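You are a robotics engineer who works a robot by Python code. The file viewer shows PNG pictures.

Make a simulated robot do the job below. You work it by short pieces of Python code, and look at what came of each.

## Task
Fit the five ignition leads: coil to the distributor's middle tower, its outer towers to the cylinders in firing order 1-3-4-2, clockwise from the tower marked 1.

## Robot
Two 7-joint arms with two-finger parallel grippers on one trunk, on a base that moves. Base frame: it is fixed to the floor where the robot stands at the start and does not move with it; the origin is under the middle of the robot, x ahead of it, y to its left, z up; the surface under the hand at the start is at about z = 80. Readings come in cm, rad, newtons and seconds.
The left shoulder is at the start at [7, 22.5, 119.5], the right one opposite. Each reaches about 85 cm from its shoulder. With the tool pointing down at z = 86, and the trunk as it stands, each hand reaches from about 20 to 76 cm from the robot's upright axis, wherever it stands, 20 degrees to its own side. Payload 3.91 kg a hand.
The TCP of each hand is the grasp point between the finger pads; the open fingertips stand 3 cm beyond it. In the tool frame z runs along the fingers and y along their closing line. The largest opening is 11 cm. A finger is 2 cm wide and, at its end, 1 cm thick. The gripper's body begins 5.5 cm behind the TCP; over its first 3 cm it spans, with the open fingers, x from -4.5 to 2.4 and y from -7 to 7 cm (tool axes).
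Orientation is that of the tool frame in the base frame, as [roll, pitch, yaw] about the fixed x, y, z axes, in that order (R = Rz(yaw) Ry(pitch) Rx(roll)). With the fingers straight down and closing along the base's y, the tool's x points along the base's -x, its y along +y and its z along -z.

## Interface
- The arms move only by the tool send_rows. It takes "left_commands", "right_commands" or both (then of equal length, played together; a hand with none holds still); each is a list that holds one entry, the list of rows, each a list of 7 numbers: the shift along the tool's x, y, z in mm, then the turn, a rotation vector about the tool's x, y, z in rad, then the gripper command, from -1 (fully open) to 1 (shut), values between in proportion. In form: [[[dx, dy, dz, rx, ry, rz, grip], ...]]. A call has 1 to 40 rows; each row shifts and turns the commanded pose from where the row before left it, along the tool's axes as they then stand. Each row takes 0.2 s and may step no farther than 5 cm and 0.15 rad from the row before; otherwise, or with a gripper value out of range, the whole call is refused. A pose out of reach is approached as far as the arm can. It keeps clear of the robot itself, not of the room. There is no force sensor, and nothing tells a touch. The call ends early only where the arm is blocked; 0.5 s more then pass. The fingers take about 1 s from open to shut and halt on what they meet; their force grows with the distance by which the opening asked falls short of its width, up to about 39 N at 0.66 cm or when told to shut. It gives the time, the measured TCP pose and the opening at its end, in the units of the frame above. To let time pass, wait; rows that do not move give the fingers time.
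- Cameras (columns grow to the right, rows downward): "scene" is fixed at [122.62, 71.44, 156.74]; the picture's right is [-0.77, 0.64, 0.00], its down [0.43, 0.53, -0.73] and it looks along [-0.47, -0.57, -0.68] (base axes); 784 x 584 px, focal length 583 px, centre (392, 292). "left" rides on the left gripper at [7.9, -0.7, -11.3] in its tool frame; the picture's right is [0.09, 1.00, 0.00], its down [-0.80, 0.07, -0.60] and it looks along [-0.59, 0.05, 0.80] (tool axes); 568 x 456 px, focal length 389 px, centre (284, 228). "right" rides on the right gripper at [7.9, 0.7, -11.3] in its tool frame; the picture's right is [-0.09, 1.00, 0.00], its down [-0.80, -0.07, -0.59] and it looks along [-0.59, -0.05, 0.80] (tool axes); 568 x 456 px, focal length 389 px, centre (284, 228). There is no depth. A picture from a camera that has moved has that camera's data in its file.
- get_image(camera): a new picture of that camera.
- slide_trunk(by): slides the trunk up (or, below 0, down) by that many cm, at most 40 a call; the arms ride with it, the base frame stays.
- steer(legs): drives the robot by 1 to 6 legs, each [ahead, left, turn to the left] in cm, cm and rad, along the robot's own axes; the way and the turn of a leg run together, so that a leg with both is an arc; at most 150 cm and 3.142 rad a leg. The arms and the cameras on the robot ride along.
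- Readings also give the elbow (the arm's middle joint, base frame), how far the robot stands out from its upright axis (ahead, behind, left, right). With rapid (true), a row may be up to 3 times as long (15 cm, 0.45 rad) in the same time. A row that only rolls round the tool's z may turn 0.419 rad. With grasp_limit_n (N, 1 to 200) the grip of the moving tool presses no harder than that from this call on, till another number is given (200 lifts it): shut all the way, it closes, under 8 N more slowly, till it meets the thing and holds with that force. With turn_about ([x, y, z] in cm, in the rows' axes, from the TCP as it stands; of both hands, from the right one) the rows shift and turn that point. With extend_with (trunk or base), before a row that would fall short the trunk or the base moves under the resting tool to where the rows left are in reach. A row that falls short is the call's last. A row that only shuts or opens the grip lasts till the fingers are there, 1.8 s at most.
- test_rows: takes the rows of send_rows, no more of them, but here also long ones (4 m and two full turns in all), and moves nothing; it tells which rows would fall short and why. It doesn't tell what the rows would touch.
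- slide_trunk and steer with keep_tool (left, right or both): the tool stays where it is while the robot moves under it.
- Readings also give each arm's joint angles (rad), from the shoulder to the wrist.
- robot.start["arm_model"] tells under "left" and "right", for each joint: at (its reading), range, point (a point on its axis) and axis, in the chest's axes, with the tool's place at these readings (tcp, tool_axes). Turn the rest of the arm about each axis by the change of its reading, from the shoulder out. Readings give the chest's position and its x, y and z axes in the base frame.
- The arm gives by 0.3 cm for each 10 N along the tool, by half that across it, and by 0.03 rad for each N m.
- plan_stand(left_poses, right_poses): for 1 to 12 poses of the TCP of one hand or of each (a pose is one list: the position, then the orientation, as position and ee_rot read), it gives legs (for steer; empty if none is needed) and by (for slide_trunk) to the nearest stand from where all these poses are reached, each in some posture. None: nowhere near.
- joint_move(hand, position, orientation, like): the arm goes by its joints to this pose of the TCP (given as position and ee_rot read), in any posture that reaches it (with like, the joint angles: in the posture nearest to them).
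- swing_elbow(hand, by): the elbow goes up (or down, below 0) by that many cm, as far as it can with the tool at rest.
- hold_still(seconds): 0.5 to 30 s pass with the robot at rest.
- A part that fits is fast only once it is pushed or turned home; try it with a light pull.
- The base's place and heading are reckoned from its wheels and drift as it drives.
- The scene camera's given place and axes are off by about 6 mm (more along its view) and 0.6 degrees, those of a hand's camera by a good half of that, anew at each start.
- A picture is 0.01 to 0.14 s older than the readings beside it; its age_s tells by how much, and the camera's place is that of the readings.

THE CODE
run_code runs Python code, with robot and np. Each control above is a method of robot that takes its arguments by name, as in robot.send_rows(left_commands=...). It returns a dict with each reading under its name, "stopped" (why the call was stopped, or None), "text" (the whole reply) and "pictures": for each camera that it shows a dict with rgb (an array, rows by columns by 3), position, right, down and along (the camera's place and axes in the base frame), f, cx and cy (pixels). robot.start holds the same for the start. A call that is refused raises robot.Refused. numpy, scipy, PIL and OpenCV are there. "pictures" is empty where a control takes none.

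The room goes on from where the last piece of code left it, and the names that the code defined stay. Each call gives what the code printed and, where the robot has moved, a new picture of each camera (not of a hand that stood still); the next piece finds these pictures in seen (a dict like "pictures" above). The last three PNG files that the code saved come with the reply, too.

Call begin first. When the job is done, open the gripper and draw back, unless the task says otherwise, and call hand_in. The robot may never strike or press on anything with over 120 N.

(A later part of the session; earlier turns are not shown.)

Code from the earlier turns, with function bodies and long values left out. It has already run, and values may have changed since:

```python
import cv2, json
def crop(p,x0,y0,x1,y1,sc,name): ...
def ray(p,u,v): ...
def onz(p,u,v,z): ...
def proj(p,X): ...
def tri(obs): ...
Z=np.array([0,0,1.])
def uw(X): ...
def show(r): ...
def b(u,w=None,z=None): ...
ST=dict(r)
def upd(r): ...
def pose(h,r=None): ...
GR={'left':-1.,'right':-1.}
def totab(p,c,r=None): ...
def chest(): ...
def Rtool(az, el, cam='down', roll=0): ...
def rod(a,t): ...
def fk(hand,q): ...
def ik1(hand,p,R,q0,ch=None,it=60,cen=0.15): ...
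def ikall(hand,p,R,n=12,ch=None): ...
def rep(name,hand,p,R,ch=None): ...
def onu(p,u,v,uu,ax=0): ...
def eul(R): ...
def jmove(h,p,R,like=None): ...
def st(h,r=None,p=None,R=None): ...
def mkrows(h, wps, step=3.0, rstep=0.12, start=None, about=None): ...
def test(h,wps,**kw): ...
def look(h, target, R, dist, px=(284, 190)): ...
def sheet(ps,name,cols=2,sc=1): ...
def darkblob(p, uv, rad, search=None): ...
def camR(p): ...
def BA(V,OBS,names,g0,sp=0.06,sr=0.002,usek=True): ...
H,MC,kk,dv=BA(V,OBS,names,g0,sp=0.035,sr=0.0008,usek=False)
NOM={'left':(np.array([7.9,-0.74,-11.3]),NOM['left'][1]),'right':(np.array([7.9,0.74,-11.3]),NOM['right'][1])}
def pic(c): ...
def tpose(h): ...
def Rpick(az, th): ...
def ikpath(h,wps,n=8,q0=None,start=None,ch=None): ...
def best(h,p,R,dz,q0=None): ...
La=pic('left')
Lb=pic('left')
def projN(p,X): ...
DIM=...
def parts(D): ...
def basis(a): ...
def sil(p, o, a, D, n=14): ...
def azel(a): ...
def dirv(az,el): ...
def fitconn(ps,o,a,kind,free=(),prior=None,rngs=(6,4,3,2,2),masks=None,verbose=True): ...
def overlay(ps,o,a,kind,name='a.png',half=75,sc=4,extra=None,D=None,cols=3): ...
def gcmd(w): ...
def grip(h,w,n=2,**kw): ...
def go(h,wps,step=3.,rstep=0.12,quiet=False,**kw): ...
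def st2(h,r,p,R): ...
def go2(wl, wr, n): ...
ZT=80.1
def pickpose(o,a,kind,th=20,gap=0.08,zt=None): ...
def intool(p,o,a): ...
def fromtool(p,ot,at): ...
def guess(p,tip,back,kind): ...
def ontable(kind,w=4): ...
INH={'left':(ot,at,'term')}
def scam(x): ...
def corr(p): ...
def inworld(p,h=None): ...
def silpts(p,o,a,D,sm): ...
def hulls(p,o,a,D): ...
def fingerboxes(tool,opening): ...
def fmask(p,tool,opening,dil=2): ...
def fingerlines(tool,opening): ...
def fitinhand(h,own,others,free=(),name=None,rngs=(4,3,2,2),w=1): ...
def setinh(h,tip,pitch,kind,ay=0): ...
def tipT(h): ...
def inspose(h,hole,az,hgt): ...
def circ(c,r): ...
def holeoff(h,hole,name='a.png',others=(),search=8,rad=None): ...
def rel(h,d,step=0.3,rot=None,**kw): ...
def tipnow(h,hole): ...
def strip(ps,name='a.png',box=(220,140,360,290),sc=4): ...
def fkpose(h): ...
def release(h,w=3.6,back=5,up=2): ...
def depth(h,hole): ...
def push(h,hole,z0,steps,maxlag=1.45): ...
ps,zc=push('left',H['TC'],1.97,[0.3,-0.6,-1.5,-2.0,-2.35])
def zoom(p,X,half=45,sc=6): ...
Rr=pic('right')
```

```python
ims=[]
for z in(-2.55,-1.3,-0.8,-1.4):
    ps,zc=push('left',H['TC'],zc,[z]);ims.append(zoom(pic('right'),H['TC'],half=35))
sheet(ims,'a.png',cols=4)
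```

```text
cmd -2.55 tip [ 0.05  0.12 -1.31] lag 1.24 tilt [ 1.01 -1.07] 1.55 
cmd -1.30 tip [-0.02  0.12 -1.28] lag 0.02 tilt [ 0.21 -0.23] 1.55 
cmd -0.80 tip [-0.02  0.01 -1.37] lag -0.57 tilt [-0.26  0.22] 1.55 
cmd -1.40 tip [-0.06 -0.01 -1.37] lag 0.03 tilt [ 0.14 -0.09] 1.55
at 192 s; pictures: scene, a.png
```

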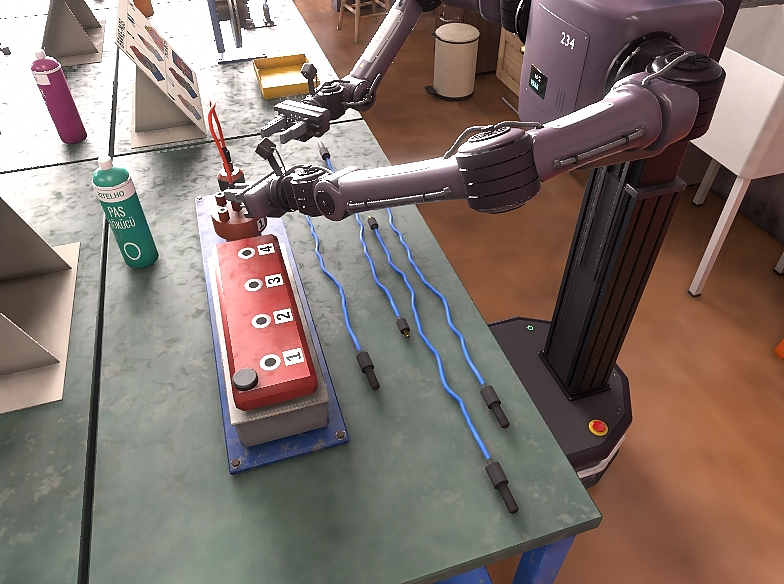

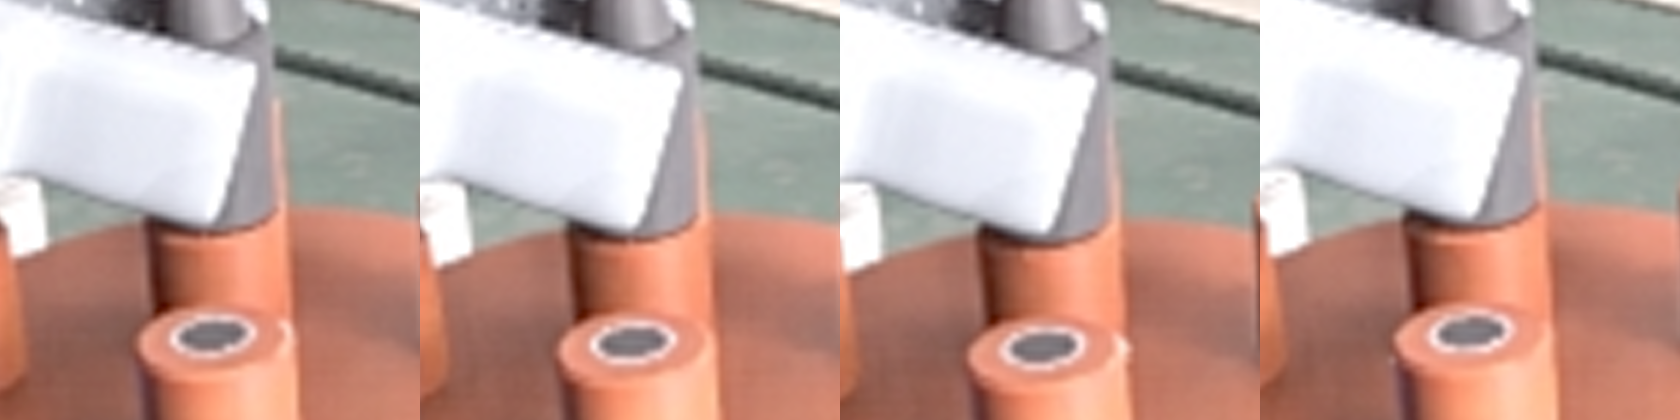

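```python
release('left')
wl=[([72,40,106],Rtool(-70,45,'up')),([71,51,93],Rpick(90,0))];wr=[([70,-6,103],Rtool(70,45,'up')),([71.5,-12,92],Rpick(-90,0))]
ikpath('left',wl);ikpath('right',wr)
go2(wl,wr,[12,12]);grip('left',4.5);grip('right',4.5)
L1=pic('left');R1=pic('right')
```

```text
left p=[84.49 14.66 94.76] open=3.64 q=[ 1.5   0.22 -2.04  1.22  0.13 -0.12 -1.43] t=192.7
left p=[79.38 20.29 99.32] open=3.64 q=[ 1.64  0.5  -2.04  1.61  0.09 -0.2  -1.46] t=194.7 err=[-0.11  0.05  0.12] rot=[ 0.1   0.01 -0.18]
   [ 72.  40. 106.] [ 1.71  1.   -1.57  1.74 -0.92  0.4  -1.86] err 0.0 mar 0.55 elbow [ 41.23  73.61 122.03]
   [71. 51. 93.] [ 1.91  0.64 -2.12  1.47 -1.26  0.3  -2.33] err 0.0 mar 0.21 elbow [ 47.43  65.98 126.99]
   [ 70.  -6. 103.] [ 1.68  1.28 -1.6   1.51 -1.15  0.66 -2.39] err 0.0 mar 0.32 elbow [ 33.7  -23.66 120.54]
   [ 71.5 -12.   92. ] [ 1.91  0.84 -2.2   1.28 -1.27  0.32 -2.73] err 0.0 mar 0.19 elbow [ 43.78 -16.7  125.39]
left p=[71.19 50.95 93.01] open=3.64 q=[ 2.    0.61 -2.25  1.52 -1.17  0.37 -2.27] t=200.7 err=[ 0.19 -0.05  0.01] rot=[0.14 0.21 0.11]
right p=[ 71.23 -11.99  92.08] open=3.64 q=[ 2.    0.84 -2.33  1.36 -1.2   0.36 -2.67] t=200.7 err=[-0.27  0.01  0.08] rot=[-0.17 -0.58 -0.14]
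left p=[71.14 51.02 93.01] open=4.55 q=[ 2.    0.6  -2.25  1.52 -1.17  0.37 -2.27] t=201.7
right p=[ 71.4  -11.96  92.1 ] open=4.56 q=[ 2.    0.84 -2.33  1.35 -1.2   0.36 -2.67] t=202.5
at 203 s; pictures: scene, right, left
```

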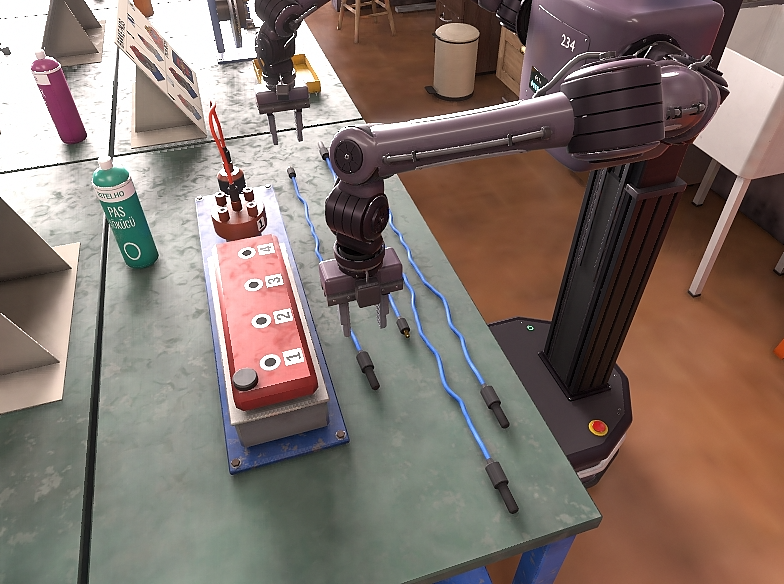

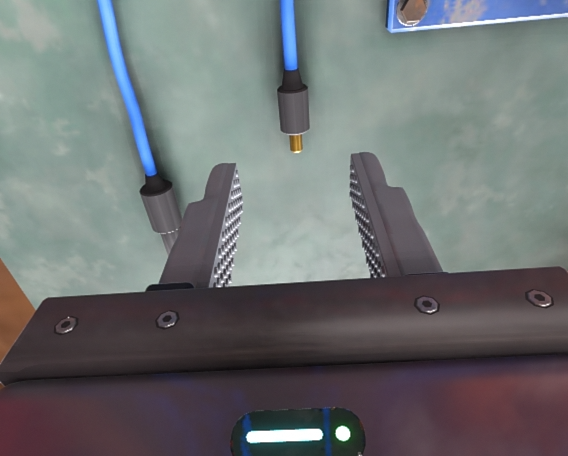

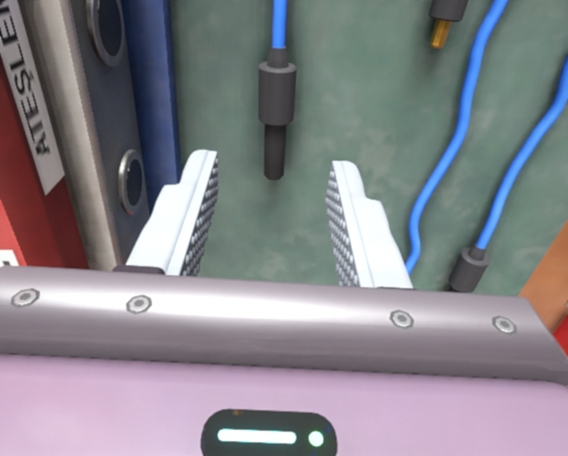

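```python
def onboot(w=4): return lambda o,a:[(o[2]-ZT-1.08)*w*5,(a[2]+0.1)*w*3]
def prior_for(kind,w=4): return ontable('term',w) if kind=='term' else onboot(w)
def measure(h,p1,tip,back,kind,th,name):
    o,a=guess(p1,tip,back,kind)
    if kind=='boot': a=dirv(azel(a)[0],-5.5);o=o+a*0.1;o[2]=ZT+1.08
    o,a,_=fitconn([p1],o,a,kind,prior=prior_for(kind,10),rngs=(8,6,4,3,2))
    p,R=pickpose(o,a,kind,th);go(h,[(p+Z*3,R)],step=1.5);p2=pic(h)
    o,a,_=fitconn([p1,p2],o,a,kind,prior=prior_for(kind,6),rngs=(5,4,3,2))
    overlay([p1,p2],o,a,kind,name,half=75,sc=4);return o,a
Ab=measure('left',L1,(274,177),(279,49),'boot',25,'a.png')
At=measure('right',R1,(296,151),(290,70),'term',20,'b.png')
```

```text
o [71.17 51.91 81.18] a [-0.04  1.   -0.08] azel [92.52 -4.83] {} n [71] med 0.02
left p=[71.11 49.56 86.3 ] open=4.55 q=[ 1.84  0.29 -2.33  1.36 -1.26  0.22 -2.09] t=204.0 err=[-0.17 -0.01 -0.04] rot=[-0.45 -0.12  0.19]
o [71.06 51.89 81.14] a [-0.04  1.   -0.08] azel [92.45 -4.36] {} n [72, 66] med 1.1
o [ 71.54 -13.    81.  ] a [-0.01 -1.   -0.03] azel [-90.59  -1.96] {} n [69] med 0.25
right p=[ 71.54 -10.85  86.31] open=4.56 q=[ 1.86  0.64 -2.37  1.35 -1.21  0.12 -2.46] t=205.3 err=[-0.03  0.05 -0.04] rot=[0.2  0.18 0.09]
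o [ 71.58 -13.03  81.  ] a [-0.01 -1.   -0.01] azel [-90.5   -0.65] {} n [69, 61] med 0.49
at 205 s; pictures: scene, right, left, a.png, b.png
```

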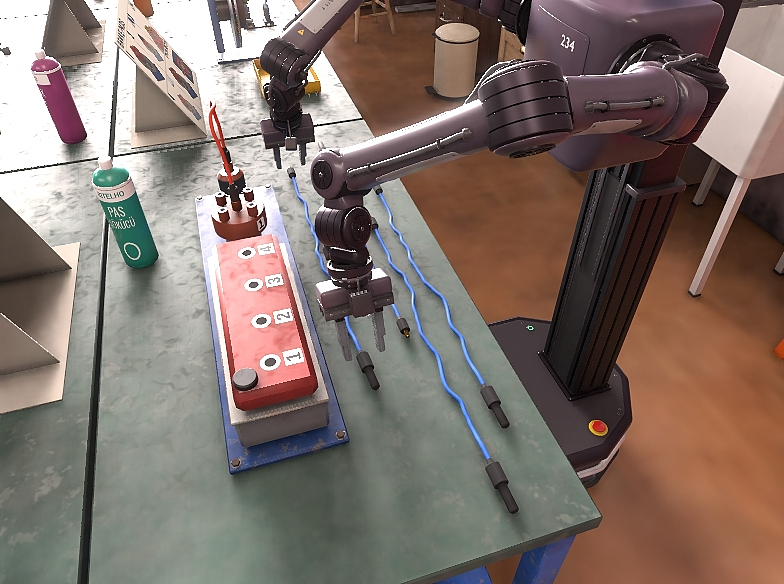

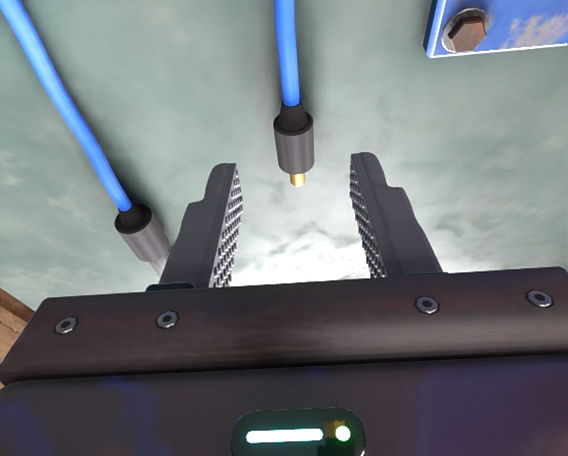

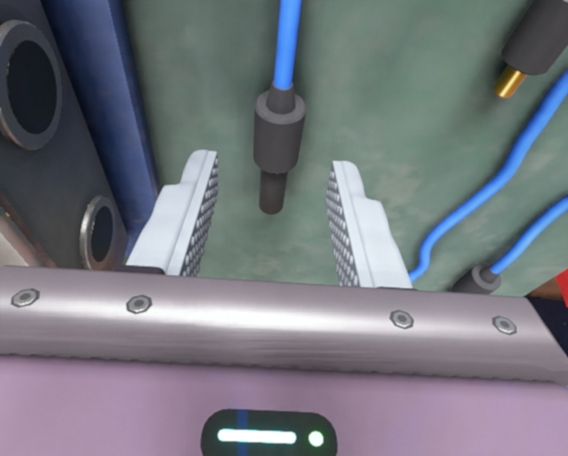

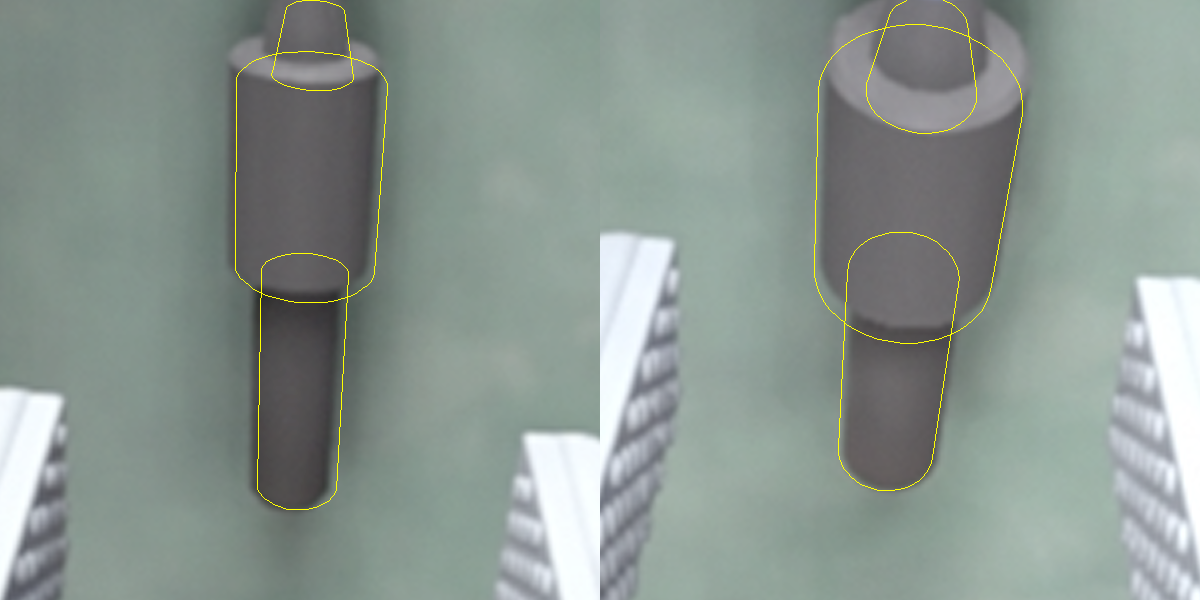

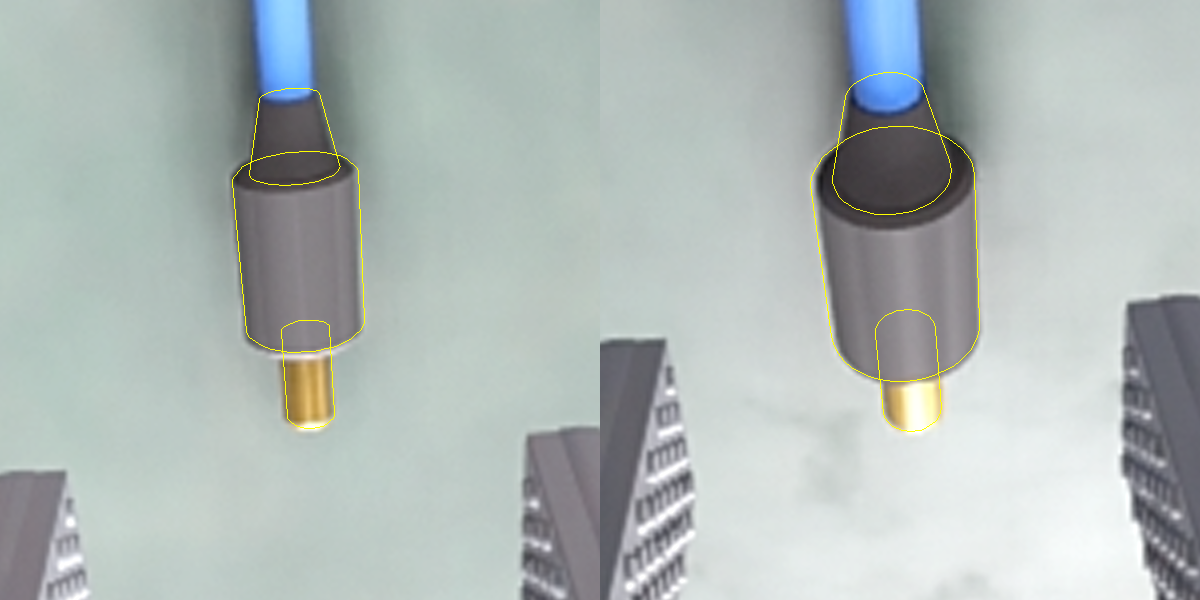

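```python
L2=pic('left')
for p,oa in((L1,Ab),(L2,Ab),(La,(np.array([71.78,74.79,81.24]),dirv(92.7,-6))),(Lb,(np.array([71.78,74.79,81.24]),dirv(92.7,-6)))):
    o,a,D=fitconn([p],oa[0]-oa[1]*0.1,oa[1],'boot',free=('rb','lb','rp','lp'),prior=onboot(20),rngs=(7,5,4,3,2))
    if p is L2: overlay([p],o,a,'boot','a.png',D=D,sc=5)
```

```text
o [71.18 51.78 81.18] a [-0.04  0.99 -0.1 ] azel [92.52 -5.78] {'rb': np.float64(1.08), 'lb': np.float64(3.18), 'rp': np.float64(0.67), 'lp': np.float64(4.2)} n [73] med 0.01
o [71.36 51.64 81.18] a [-0.04  0.99 -0.1 ] azel [92.47 -5.67] {'rb': np.float64(1.06), 'lb': np.float64(3.29), 'rp': np.float64(0.68), 'lp': np.float64(4.44)} n [69] med 0.06
o [71.81 74.93 81.18] a [-0.04  0.99 -0.1 ] azel [92.49 -5.78] {'rb': np.float64(1.08), 'lb': np.float64(3.22), 'rp': np.float64(0.68), 'lp': np.float64(3.99)} n [73] med 0.05
o [71.68 74.93 81.18] a [-0.05  0.99 -0.1 ] azel [92.78 -5.82] {'rb': np.float64(1.07), 'lb': np.float64(3.22), 'rp': np.float64(0.67), 'lp': np.float64(3.99)} n [73] med 0.21
at 205 s; pictures: a.png
```

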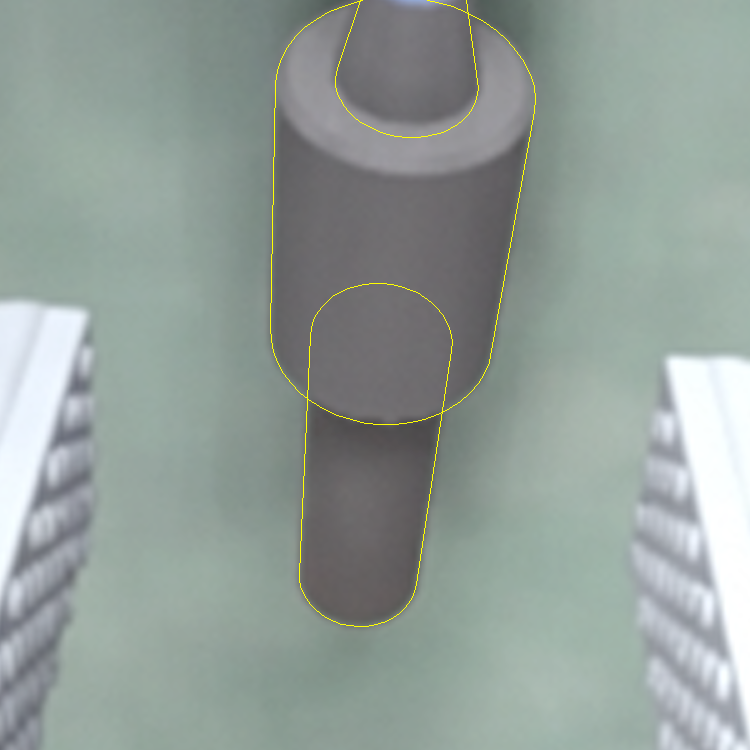

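```python
DIM['boot'].update(rb=1.08,lb=3.2,rp=0.675,lp=4.0,lc=1.0,rc0=0.65,rc1=0.42);DIM['term'].update(rb=0.88,lb=2.4,rp=0.36,lp=1.45)
def onboot(w=4): return lambda o,a:[(o[2]-ZT-1.08)*w*5,(a[2]+0.03)*3]
fs=[fitconn([p],Ab[0],dirv(92.5,-1),'boot',prior=onboot(20),rngs=(7,5,4,3,2)) for p in(L1,L2)]
Ab=((fs[0][0]+fs[1][0])/2,(fs[0][1]+fs[1][1])/2)
YOFF={'left':-0.09,'right':0.04}
def grab(h,oa,kind,th,name=None,zt=None,prior=None):
    p,R=pickpose(*oa,kind,th,zt=zt);go(h,[(p,R)],step=0.7)
    pp=pic(h);o,a,_=fitconn([pp],*oa,kind,prior=prior or prior_for(kind,10),rngs=(6,4,3,2));ot,at=intool(pp,o,a)
    print('before close',ot,at,'pitch',np.degrees(np.arcsin(at[2])))
    ot[1]=YOFF[h];at[1]=0;INH[h]=(ot,at/np.linalg.norm(at),kind);grip(h,0);return p,R
pl,Rl=grab('left',Ab,'boot',25);pr,Rr_=grab('right',At,'term',20)
go2([(pl+Z*6,Rl)],[(pr+Z*6,Rr_)],[6])
L=pic('left');Rr=pic('right')
overlay([L],*inworld(L),'boot','a.png',sc=5);overlay([Rr],*inworld(Rr),'term','b.png',half=60,sc=6)
```

```text
o [71.18 51.82 81.18] a [-0.04  1.   -0.04] azel [92.42 -2.03] {} n [71] med 0.02
o [71.35 51.68 81.18] a [-0.04  1.   -0.03] azel [92.38 -1.89] {} n [69] med 0.03
left p=[71.25 49.19 83.41] open=4.55 q=[ 1.76  0.22 -2.36  1.29 -1.26  0.18 -2.07] t=206.8 err=[-0.12 -0.08  0.07] rot=[ 0.19 -0.29  0.16]
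o [71.21 51.62 81.17] a [-0.04  1.   -0.02] azel [92.46 -1.14] {} n [65] med 0.18
before close [-1.35 -0.07  3.02] [-0.91 -0.    0.41] pitch 24.354241805708583
left p=[71.04 49.27 83.44] open=1.91 q=[ 1.76  0.21 -2.36  1.29 -1.26  0.18 -2.07] t=207.7
right p=[ 71.68 -10.95  83.36] open=4.56 q=[ 1.76  0.61 -2.34  1.29 -1.2   0.06 -2.46] t=209.0 err=[ 0.08 -0.09  0.01] rot=[-0.3   0.08 -0.11]
o [ 71.64 -13.13  80.99] a [-0.01 -1.    0.02] azel [-90.31   1.23] {} n [50] med 0.25
before close [-1.26 -0.01  2.97] [-0.95  0.01  0.32] pitch 18.42011957095471
right p=[ 71.64 -10.74  83.18] open=1.52 q=[ 1.76  0.61 -2.33  1.28 -1.2   0.06 -2.47] t=210.2
left p=[71.41 49.31 89.26] open=1.91 q=[ 1.88  0.25 -2.32  1.35 -1.35  0.24 -2.1 ] t=212.6 err=[ 0.04  0.04 -0.07] rot=[ 0.07 -0.24  0.16]
right p=[ 71.53 -10.73  89.34] open=1.52 q=[ 1.9   0.66 -2.31  1.36 -1.31  0.09 -2.48] t=212.6 err=[-0.07  0.13 -0.  ] rot=[-0.17  0.2  -0.04]
at 213 s; pictures: scene, right, left, a.png, b.png
```

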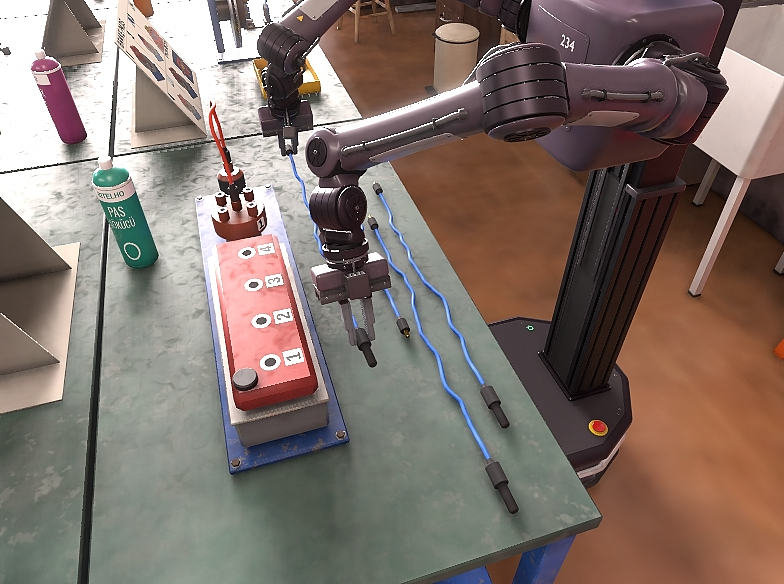

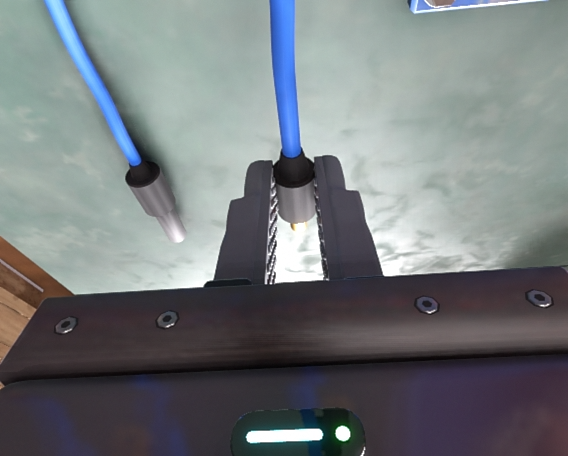

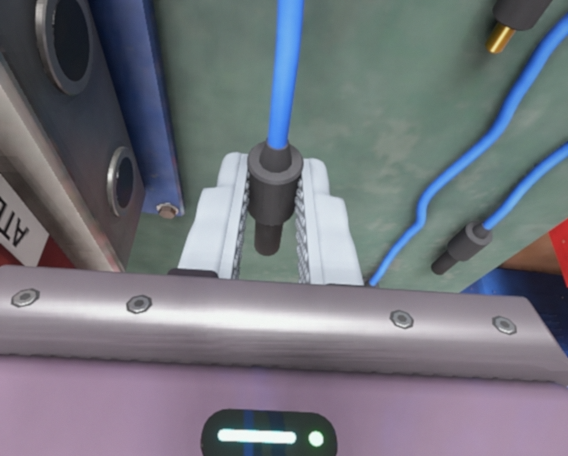

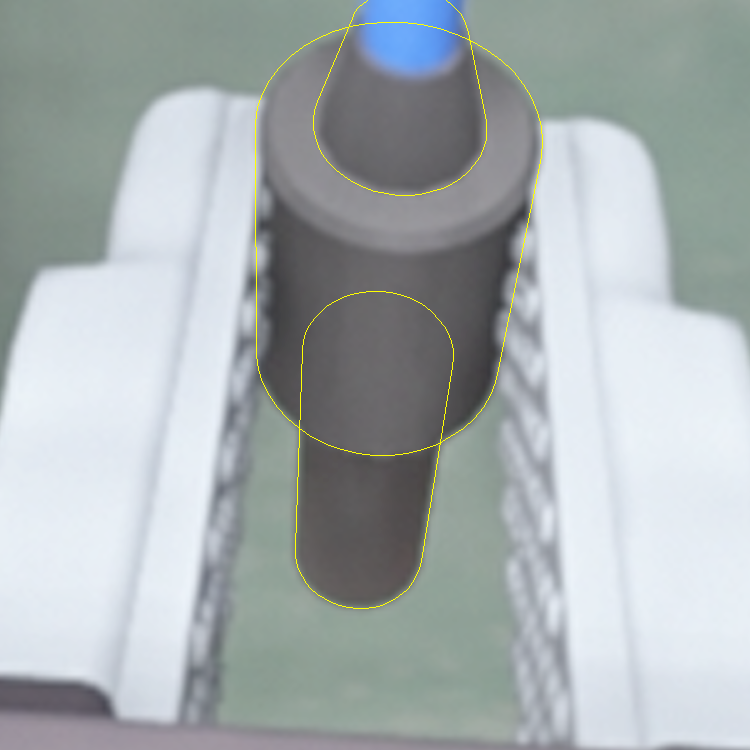

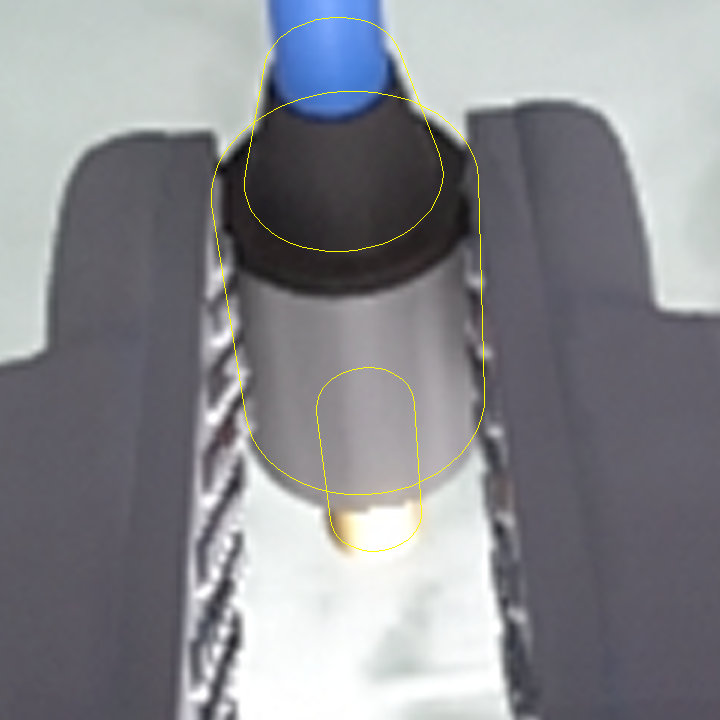

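```python
wl=[([70,48,98],Rtool(-85,85,'up')),([69,47,106],Rtool(-75,50,'up')),([69,46,110],Rtool(-60,22,'up'))]
wr=[([70,-5,98],Rtool(85,85,'up')),([69,1,105],Rtool(70,50,'up')),([69,7,107],Rtool(50,17,'up'))]
ikpath('left',wl);ikpath('right',wr)
go2(wl,wr,[8,10,10]);upd(robot.hold_still(seconds=3));
```

```text
[70. 48. 98.] [ 2.03  0.66 -2.11  1.58 -1.25  0.41 -2.16] err 0.0 mar 0.13 elbow [ 46.24  66.61 129.57]
   [ 69.  47. 106.] [ 1.88  1.13 -1.72  1.76 -1.05  0.55 -2.04] err 0.0 mar 0.23 elbow [ 37.77  75.76 123.57]
   [ 69.  46. 110.] [ 1.42  1.44 -1.38  2.02 -0.47  0.43 -1.76] err 0.0 mar 0.47 elbow [ 29.61  78.99 118.97]
   [70. -5. 98.] [ 2.06  0.85 -2.16  1.49 -1.33  0.4  -2.46] err 0.0 mar 0.12 elbow [ 42.68 -17.03 128.2 ]
   [ 69.   1. 105.] [ 1.88  1.24 -1.74  1.73 -1.09  0.55 -2.12] err 0.0 mar 0.15 elbow [ 34.84 -23.21 122.54]
   [ 69.   7. 107.] [ 1.28  1.52 -1.43  2.11 -0.21  0.24 -1.75] err 0.0 mar 0.4 elbow [ 27.07 -25.34 118.63]
left p=[ 69.02  45.97 110.11] open=1.91 q=[ 1.82  1.43 -1.81  2.02 -0.4   0.44 -1.72] t=218.8 err=[ 0.02 -0.03  0.11] rot=[-0.14  0.48 -0.11]
right p=[ 68.94   7.01 106.94] open=1.52 q=[ 1.73  1.52 -1.91  2.12 -0.17  0.24 -1.74] t=218.8 err=[-0.06  0.01 -0.06] rot=[-0.03 -0.26 -0.12]
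at 222 s; pictures: scene, right, left
```

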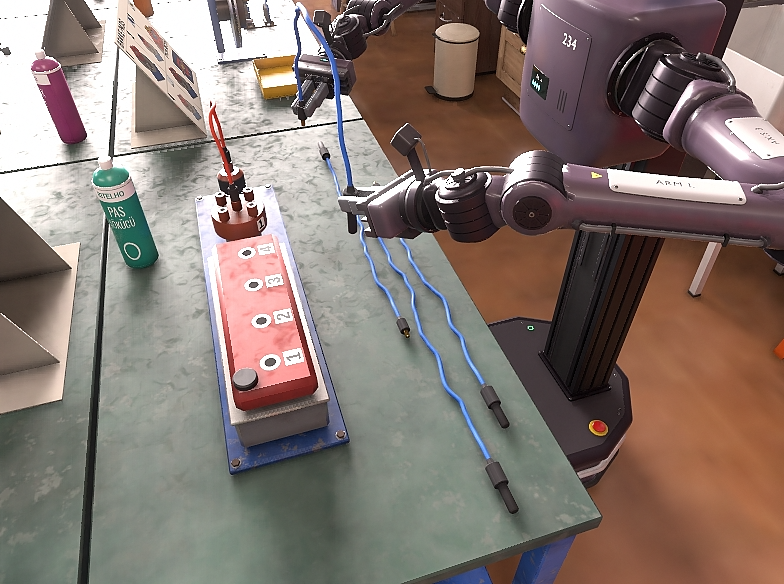

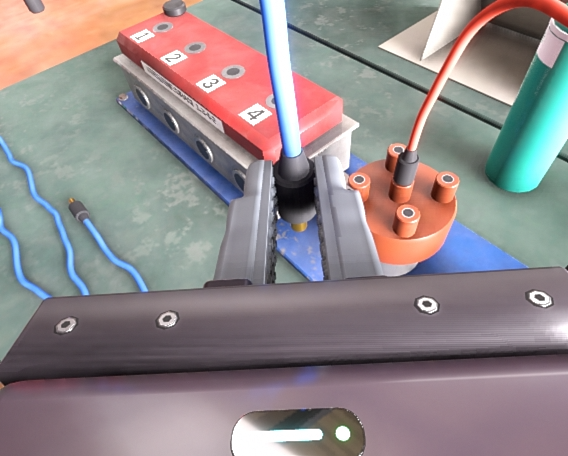

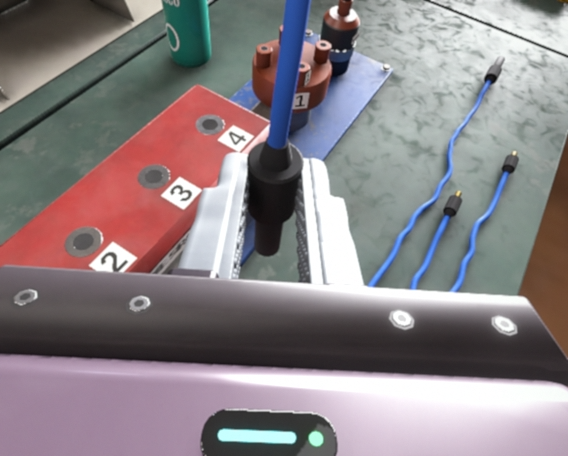

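```python
wl=[([70,39,110],Rtool(-50,-3,'up'))];wr=[([70,14,109],Rtool(50,-3,'up'))]
go2(wl,wr,[10]);upd(robot.hold_still(seconds=1))
L=pic('left');Rr=pic('right')
def fitinhand(h,own,others,name=None,rngs=(4,3,2,2),w=1):
    kind=INH[h][2];o,a=inworld(own,h);tool=own['tool'];ps=[own]+others;ot0,at0=INH[h][:2]
    los=ot0-NOM[h][0];los/=np.linalg.norm(los)
    def pri(o,a):
        ot,at=intool(own,o,a);return [at[1]*40,(at[2]-at0[2])*20*w,(ot-ot0)@los*12*w,(ot-ot0)@los*12*w]
    o,a,D=fitconn(ps,o,a,kind,prior=pri,masks=[fmask(p,tool,ST[h+'_opening']) for p in ps],rngs=rngs,verbose=False)
    ot,at=intool(own,o,a);print(h,'in tool',ot,at,'pitch',round(np.degrees(np.arcsin(at[2])),1),'tip',ot+at*D['lp'],'was',tipT(h))
    if name: overlay(ps,o,a,kind,name,half=50 if kind=='term' else 75,sc=6 if kind=='term' else 4,D=D,extra=fingerlines(tool,ST[h+'_opening']))
    return ot,at,kind
il0=fitinhand('left',L,[]);ir0=fitinhand('right',Rr,[])
il=fitinhand('left',L,[Rr],name='a.png');ir=fitinhand('right',Rr,[L],name='b.png')
```

```text
left p=[ 70.24  39.07 109.84] open=1.91 q=[ 1.51  1.29 -1.92  2.11  0.37  0.11 -1.79] t=225.2 err=[ 0.24  0.07 -0.16] rot=[ 0.15  0.05 -0.37]
right p=[ 70.11  14.04 108.98] open=1.52 q=[ 1.51  1.31 -1.96  2.1   0.4   0.13 -1.8 ] t=225.2 err=[ 0.11  0.04 -0.02] rot=[-0.05  0.34 -0.09]
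left in tool [-1.41 -0.11  3.  ] [-0.9   0.01  0.43] pitch 25.2 tip [-5.03 -0.06  4.71] was [-5.   -0.09  4.67]
right in tool [-1.34  0.04  2.92] [-0.94  0.    0.33] pitch 19.5 tip [-2.71  0.04  3.4 ] was [-2.64  0.04  3.43]
left in tool [-1.43 -0.11  3.11] [-0.91  0.01  0.4 ] pitch 23.9 tip [-5.09 -0.05  4.73] was [-5.   -0.09  4.67]
right in tool [-1.49  0.01  3.08] [-0.94  0.01  0.33] pitch 19.2 tip [-2.86  0.03  3.56] was [-2.64  0.04  3.43]
at 226 s; pictures: scene, right, left, a.png, b.png
```

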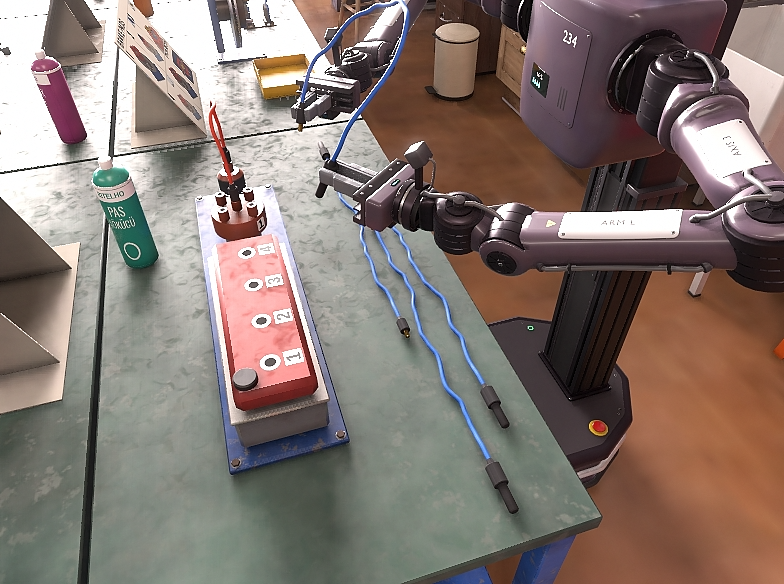

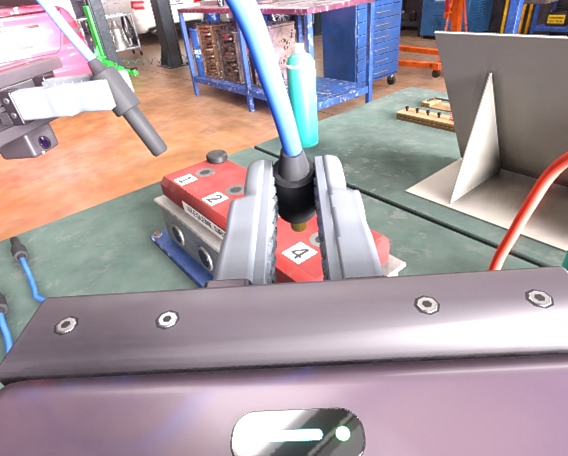

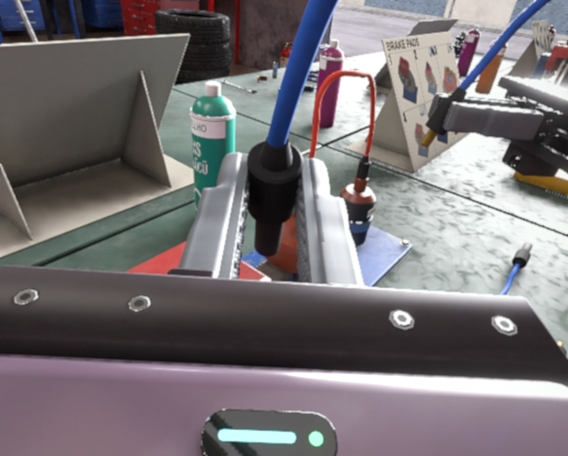

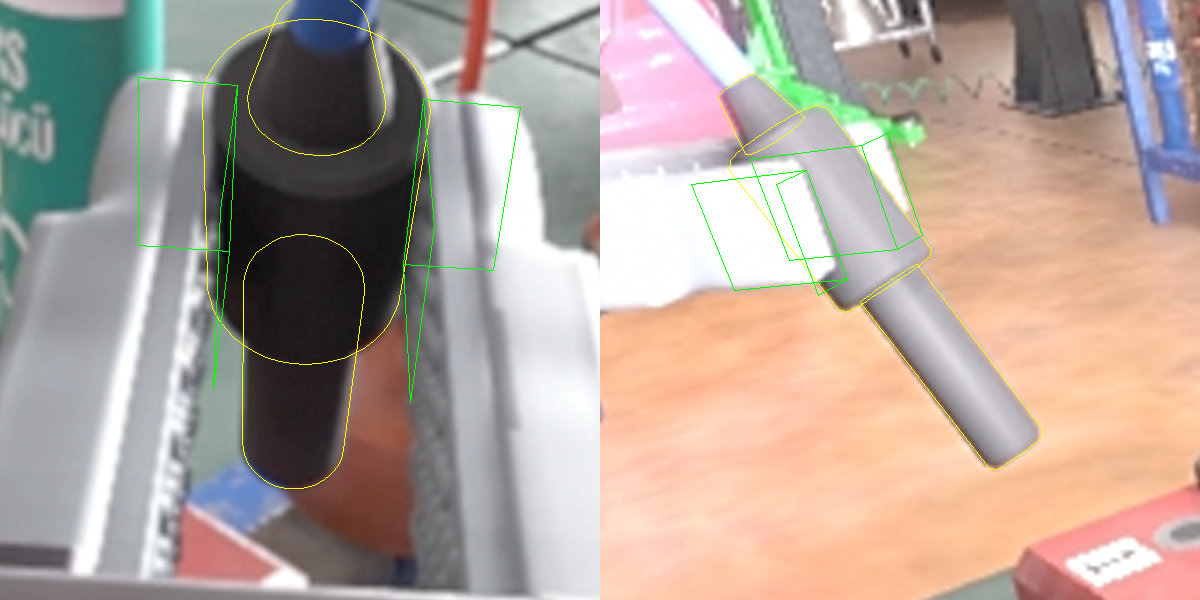

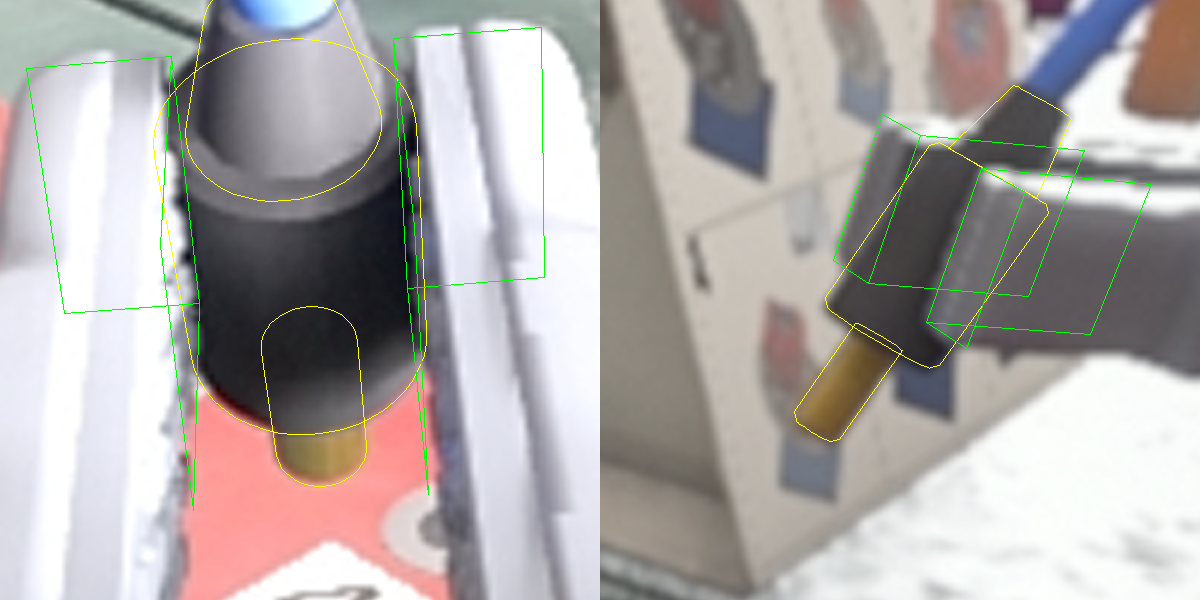

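```python
setinh('right',[-2.80,0.035,3.50],19.3,'term');setinh('left',[-5.07,-0.055,4.73],24.3,'boot',ay=0.013)
wl=[([74,48,110],Rtool(-30,5,'up')),inspose('left',H['C1'],-15,5)];wr=[([73,14,106],Rtool(20,5,'up')),inspose('right',H['T1'],5,5)]
ikpath('left',wl);ikpath('right',wr)
go2(wl,wr,[8,10])
go('right',[inspose('right',H['T1'],5,2)],step=1)
p,X,tip=holeoff('right',H['T1'],others=['scene'])
```

```text
[ 74.  48. 110.] [ 1.14  1.42 -1.4   2.12  0.13 -0.17 -1.75] err 0.0 mar 0.39 elbow [ 29.41  79.02 117.67]
   [ 83.97  55.67 103.95] [ 1.16  1.18 -1.23  1.73 -0.38 -0.31 -1.62] err 0.0 mar 0.43 elbow [ 35.9   76.63 115.39]
   [ 73.  14. 106.] [ 1.02  1.14 -1.48  2.18  0.41 -0.61 -2.02] err 0.0 mar 0.33 elbow [ 35.76 -21.81 112.72]
   [ 80.83  15.26 101.08] [ 1.06  0.82 -1.34  1.88 -0.02 -0.96 -1.74] err 0.0 mar 0.36 elbow [ 42.73 -16.06 109.79]
left p=[ 83.88  55.54 104.05] open=1.91 q=[ 1.63  1.2  -1.81  1.77 -0.25 -0.29 -1.47] t=231.4 err=[-0.09 -0.12  0.1 ] rot=[-0.14 -0.04  0.48]
right p=[ 80.88  15.39 101.03] open=1.52 q=[ 1.39  0.84 -1.71  1.9  -0.07 -0.96 -1.45] t=231.4 err=[ 0.05  0.12 -0.05] rot=[ 0.37 -0.32  0.16]
right p=[80.71 15.18 98.13] open=1.52 q=[ 1.39  0.83 -1.78  1.87  0.03 -0.95 -1.49] t=232.6 err=[-0.12 -0.08  0.04] rot=[-0.17 -0.09  0.05]
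hole seen [ 0.08 -0.06  0.  ] score 98 r 0.42 | hole-tip [ 0.19  0.03 -2.05] tilt [ 0.09 -0.17]
at 233 s; pictures: scene, right, left, a.png
```

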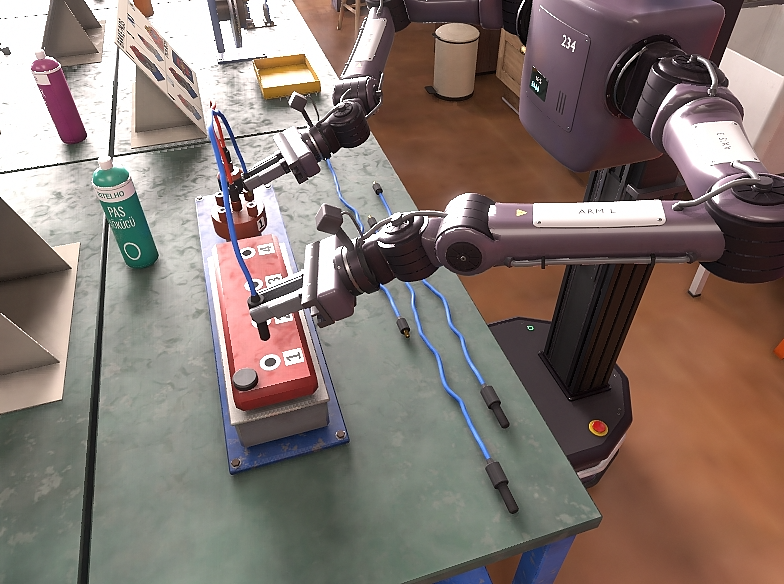

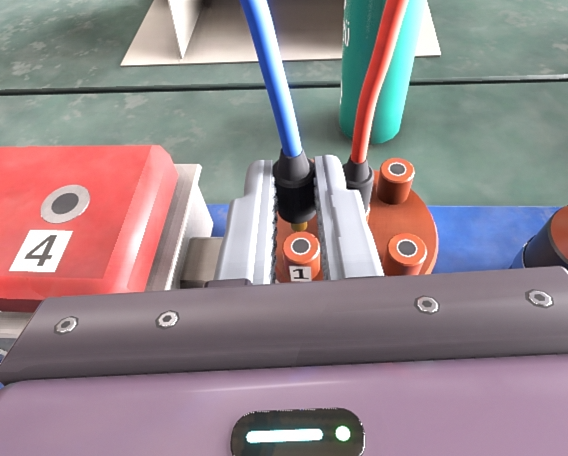

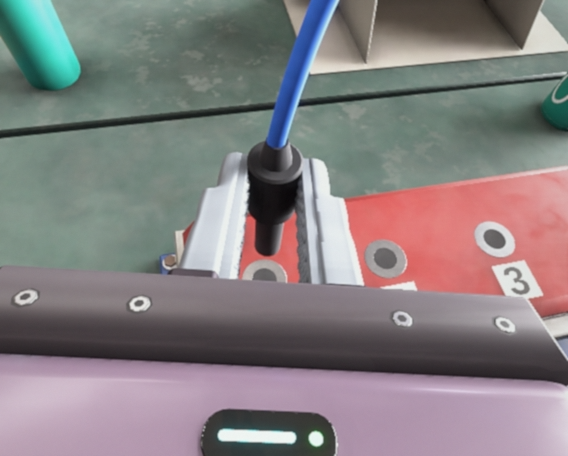

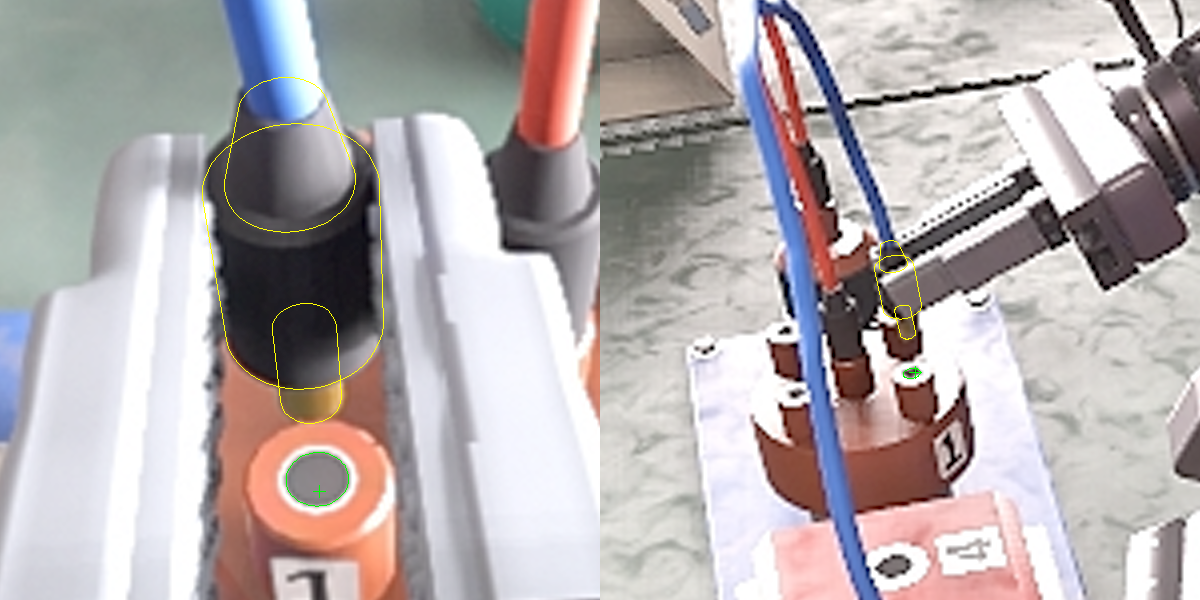

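```python
def align(h,hole,hgt,n=3,tol=0.06,name='a.png',others=()):
    # visual servo at constant height; z taken from the mean of all readings
    zs=[]
    for i in range(n):
        p=pic(h);kind=INH[h][2];o,a=inworld(p);tip=o+a*DIM[kind]['lp']
        pp,RR=pose(h);zs+=[tip[2]-hole[2],(pp+RR@tipT(h))[2]-hole[2]];zz=np.mean(zs+[hgt])
        rad=0.41 if kind=='term' else 0.8;d=(hole-p['position'])@p['along']
        bb=darkblob(p,proj(p,hole),rad*0.9*389/d,search=8)
        if not bb: print('hole not found; model',hole-tip);X=hole;break
        X=onz(p,*bb[1],tip[2]-zz);e=X-tip;print('hole-tip',e,'seen-model',(X-hole)[:2],'r',round(bb[3]*d/389,2),'tilt',np.degrees(a[:2]))
        if np.hypot(*e[:2])<tol or i==n-1: break
        R=p['tool'][1];upd(robot.send_rows(**{h+'_commands':[[[float(x) for x in(*(R.T@np.r_[e[:2],0]*10),0,0,0,GR[h])],[0,0,0,0,0,0,GR[h]]]]}))
    if name: overlay([p]+[pic(c) for c in others],o,a,kind,name,half=75,sc=4,extra=[circ(X,rad),np.r_[tip[:2],X[2]]])
    return zz,(bb is not None and np.hypot(*e[:2])<0.11)
z0,ok=align('right',H['T1'],2.0);print(z0,ok)
if ok:
    ps,zc=push('right',H['T1'],z0,[0.3,-0.6,-1.5,-2.1,-2.45]);strip(ps[1:],'b.png',sc=3)
```

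```text
hole-tip [ 0.17  0.03 -2.01] seen-model [ 0.05 -0.06] r 0.43 tilt [ 0.09 -0.17]
hole-tip [-0.07  0.   -2.07] seen-model [-0.02 -0.01] r 0.42 tilt [ 0.   -0.16]
hole-tip [-0.03  0.   -2.09] seen-model [ 0.   -0.01] r 0.43 tilt [-0.02 -0.17]
2.0921016667487384 True
cmd 0.30 tip [-0.04  0.    0.31] lag 0.01 tilt [ 0.02 -0.11] 1.52 
cmd -0.60 tip [-0.05  0.   -0.47] lag 0.13 tilt [0.24 0.01] 1.52 
cmd -1.50 tip [-0.02 -0.06 -0.93] lag 0.57 tilt [0.68 0.07] 1.52 
cmd -2.10 tip [ 0.11 -0.05 -1.38] lag 0.72 tilt [0.73 0.15] 1.52 
cmd -2.45 tip [-0.03  0.03 -1.37] lag 1.08 tilt [0.97 0.24] 1.52
at 240 s; pictures: scene, right, a.png, b.png
```

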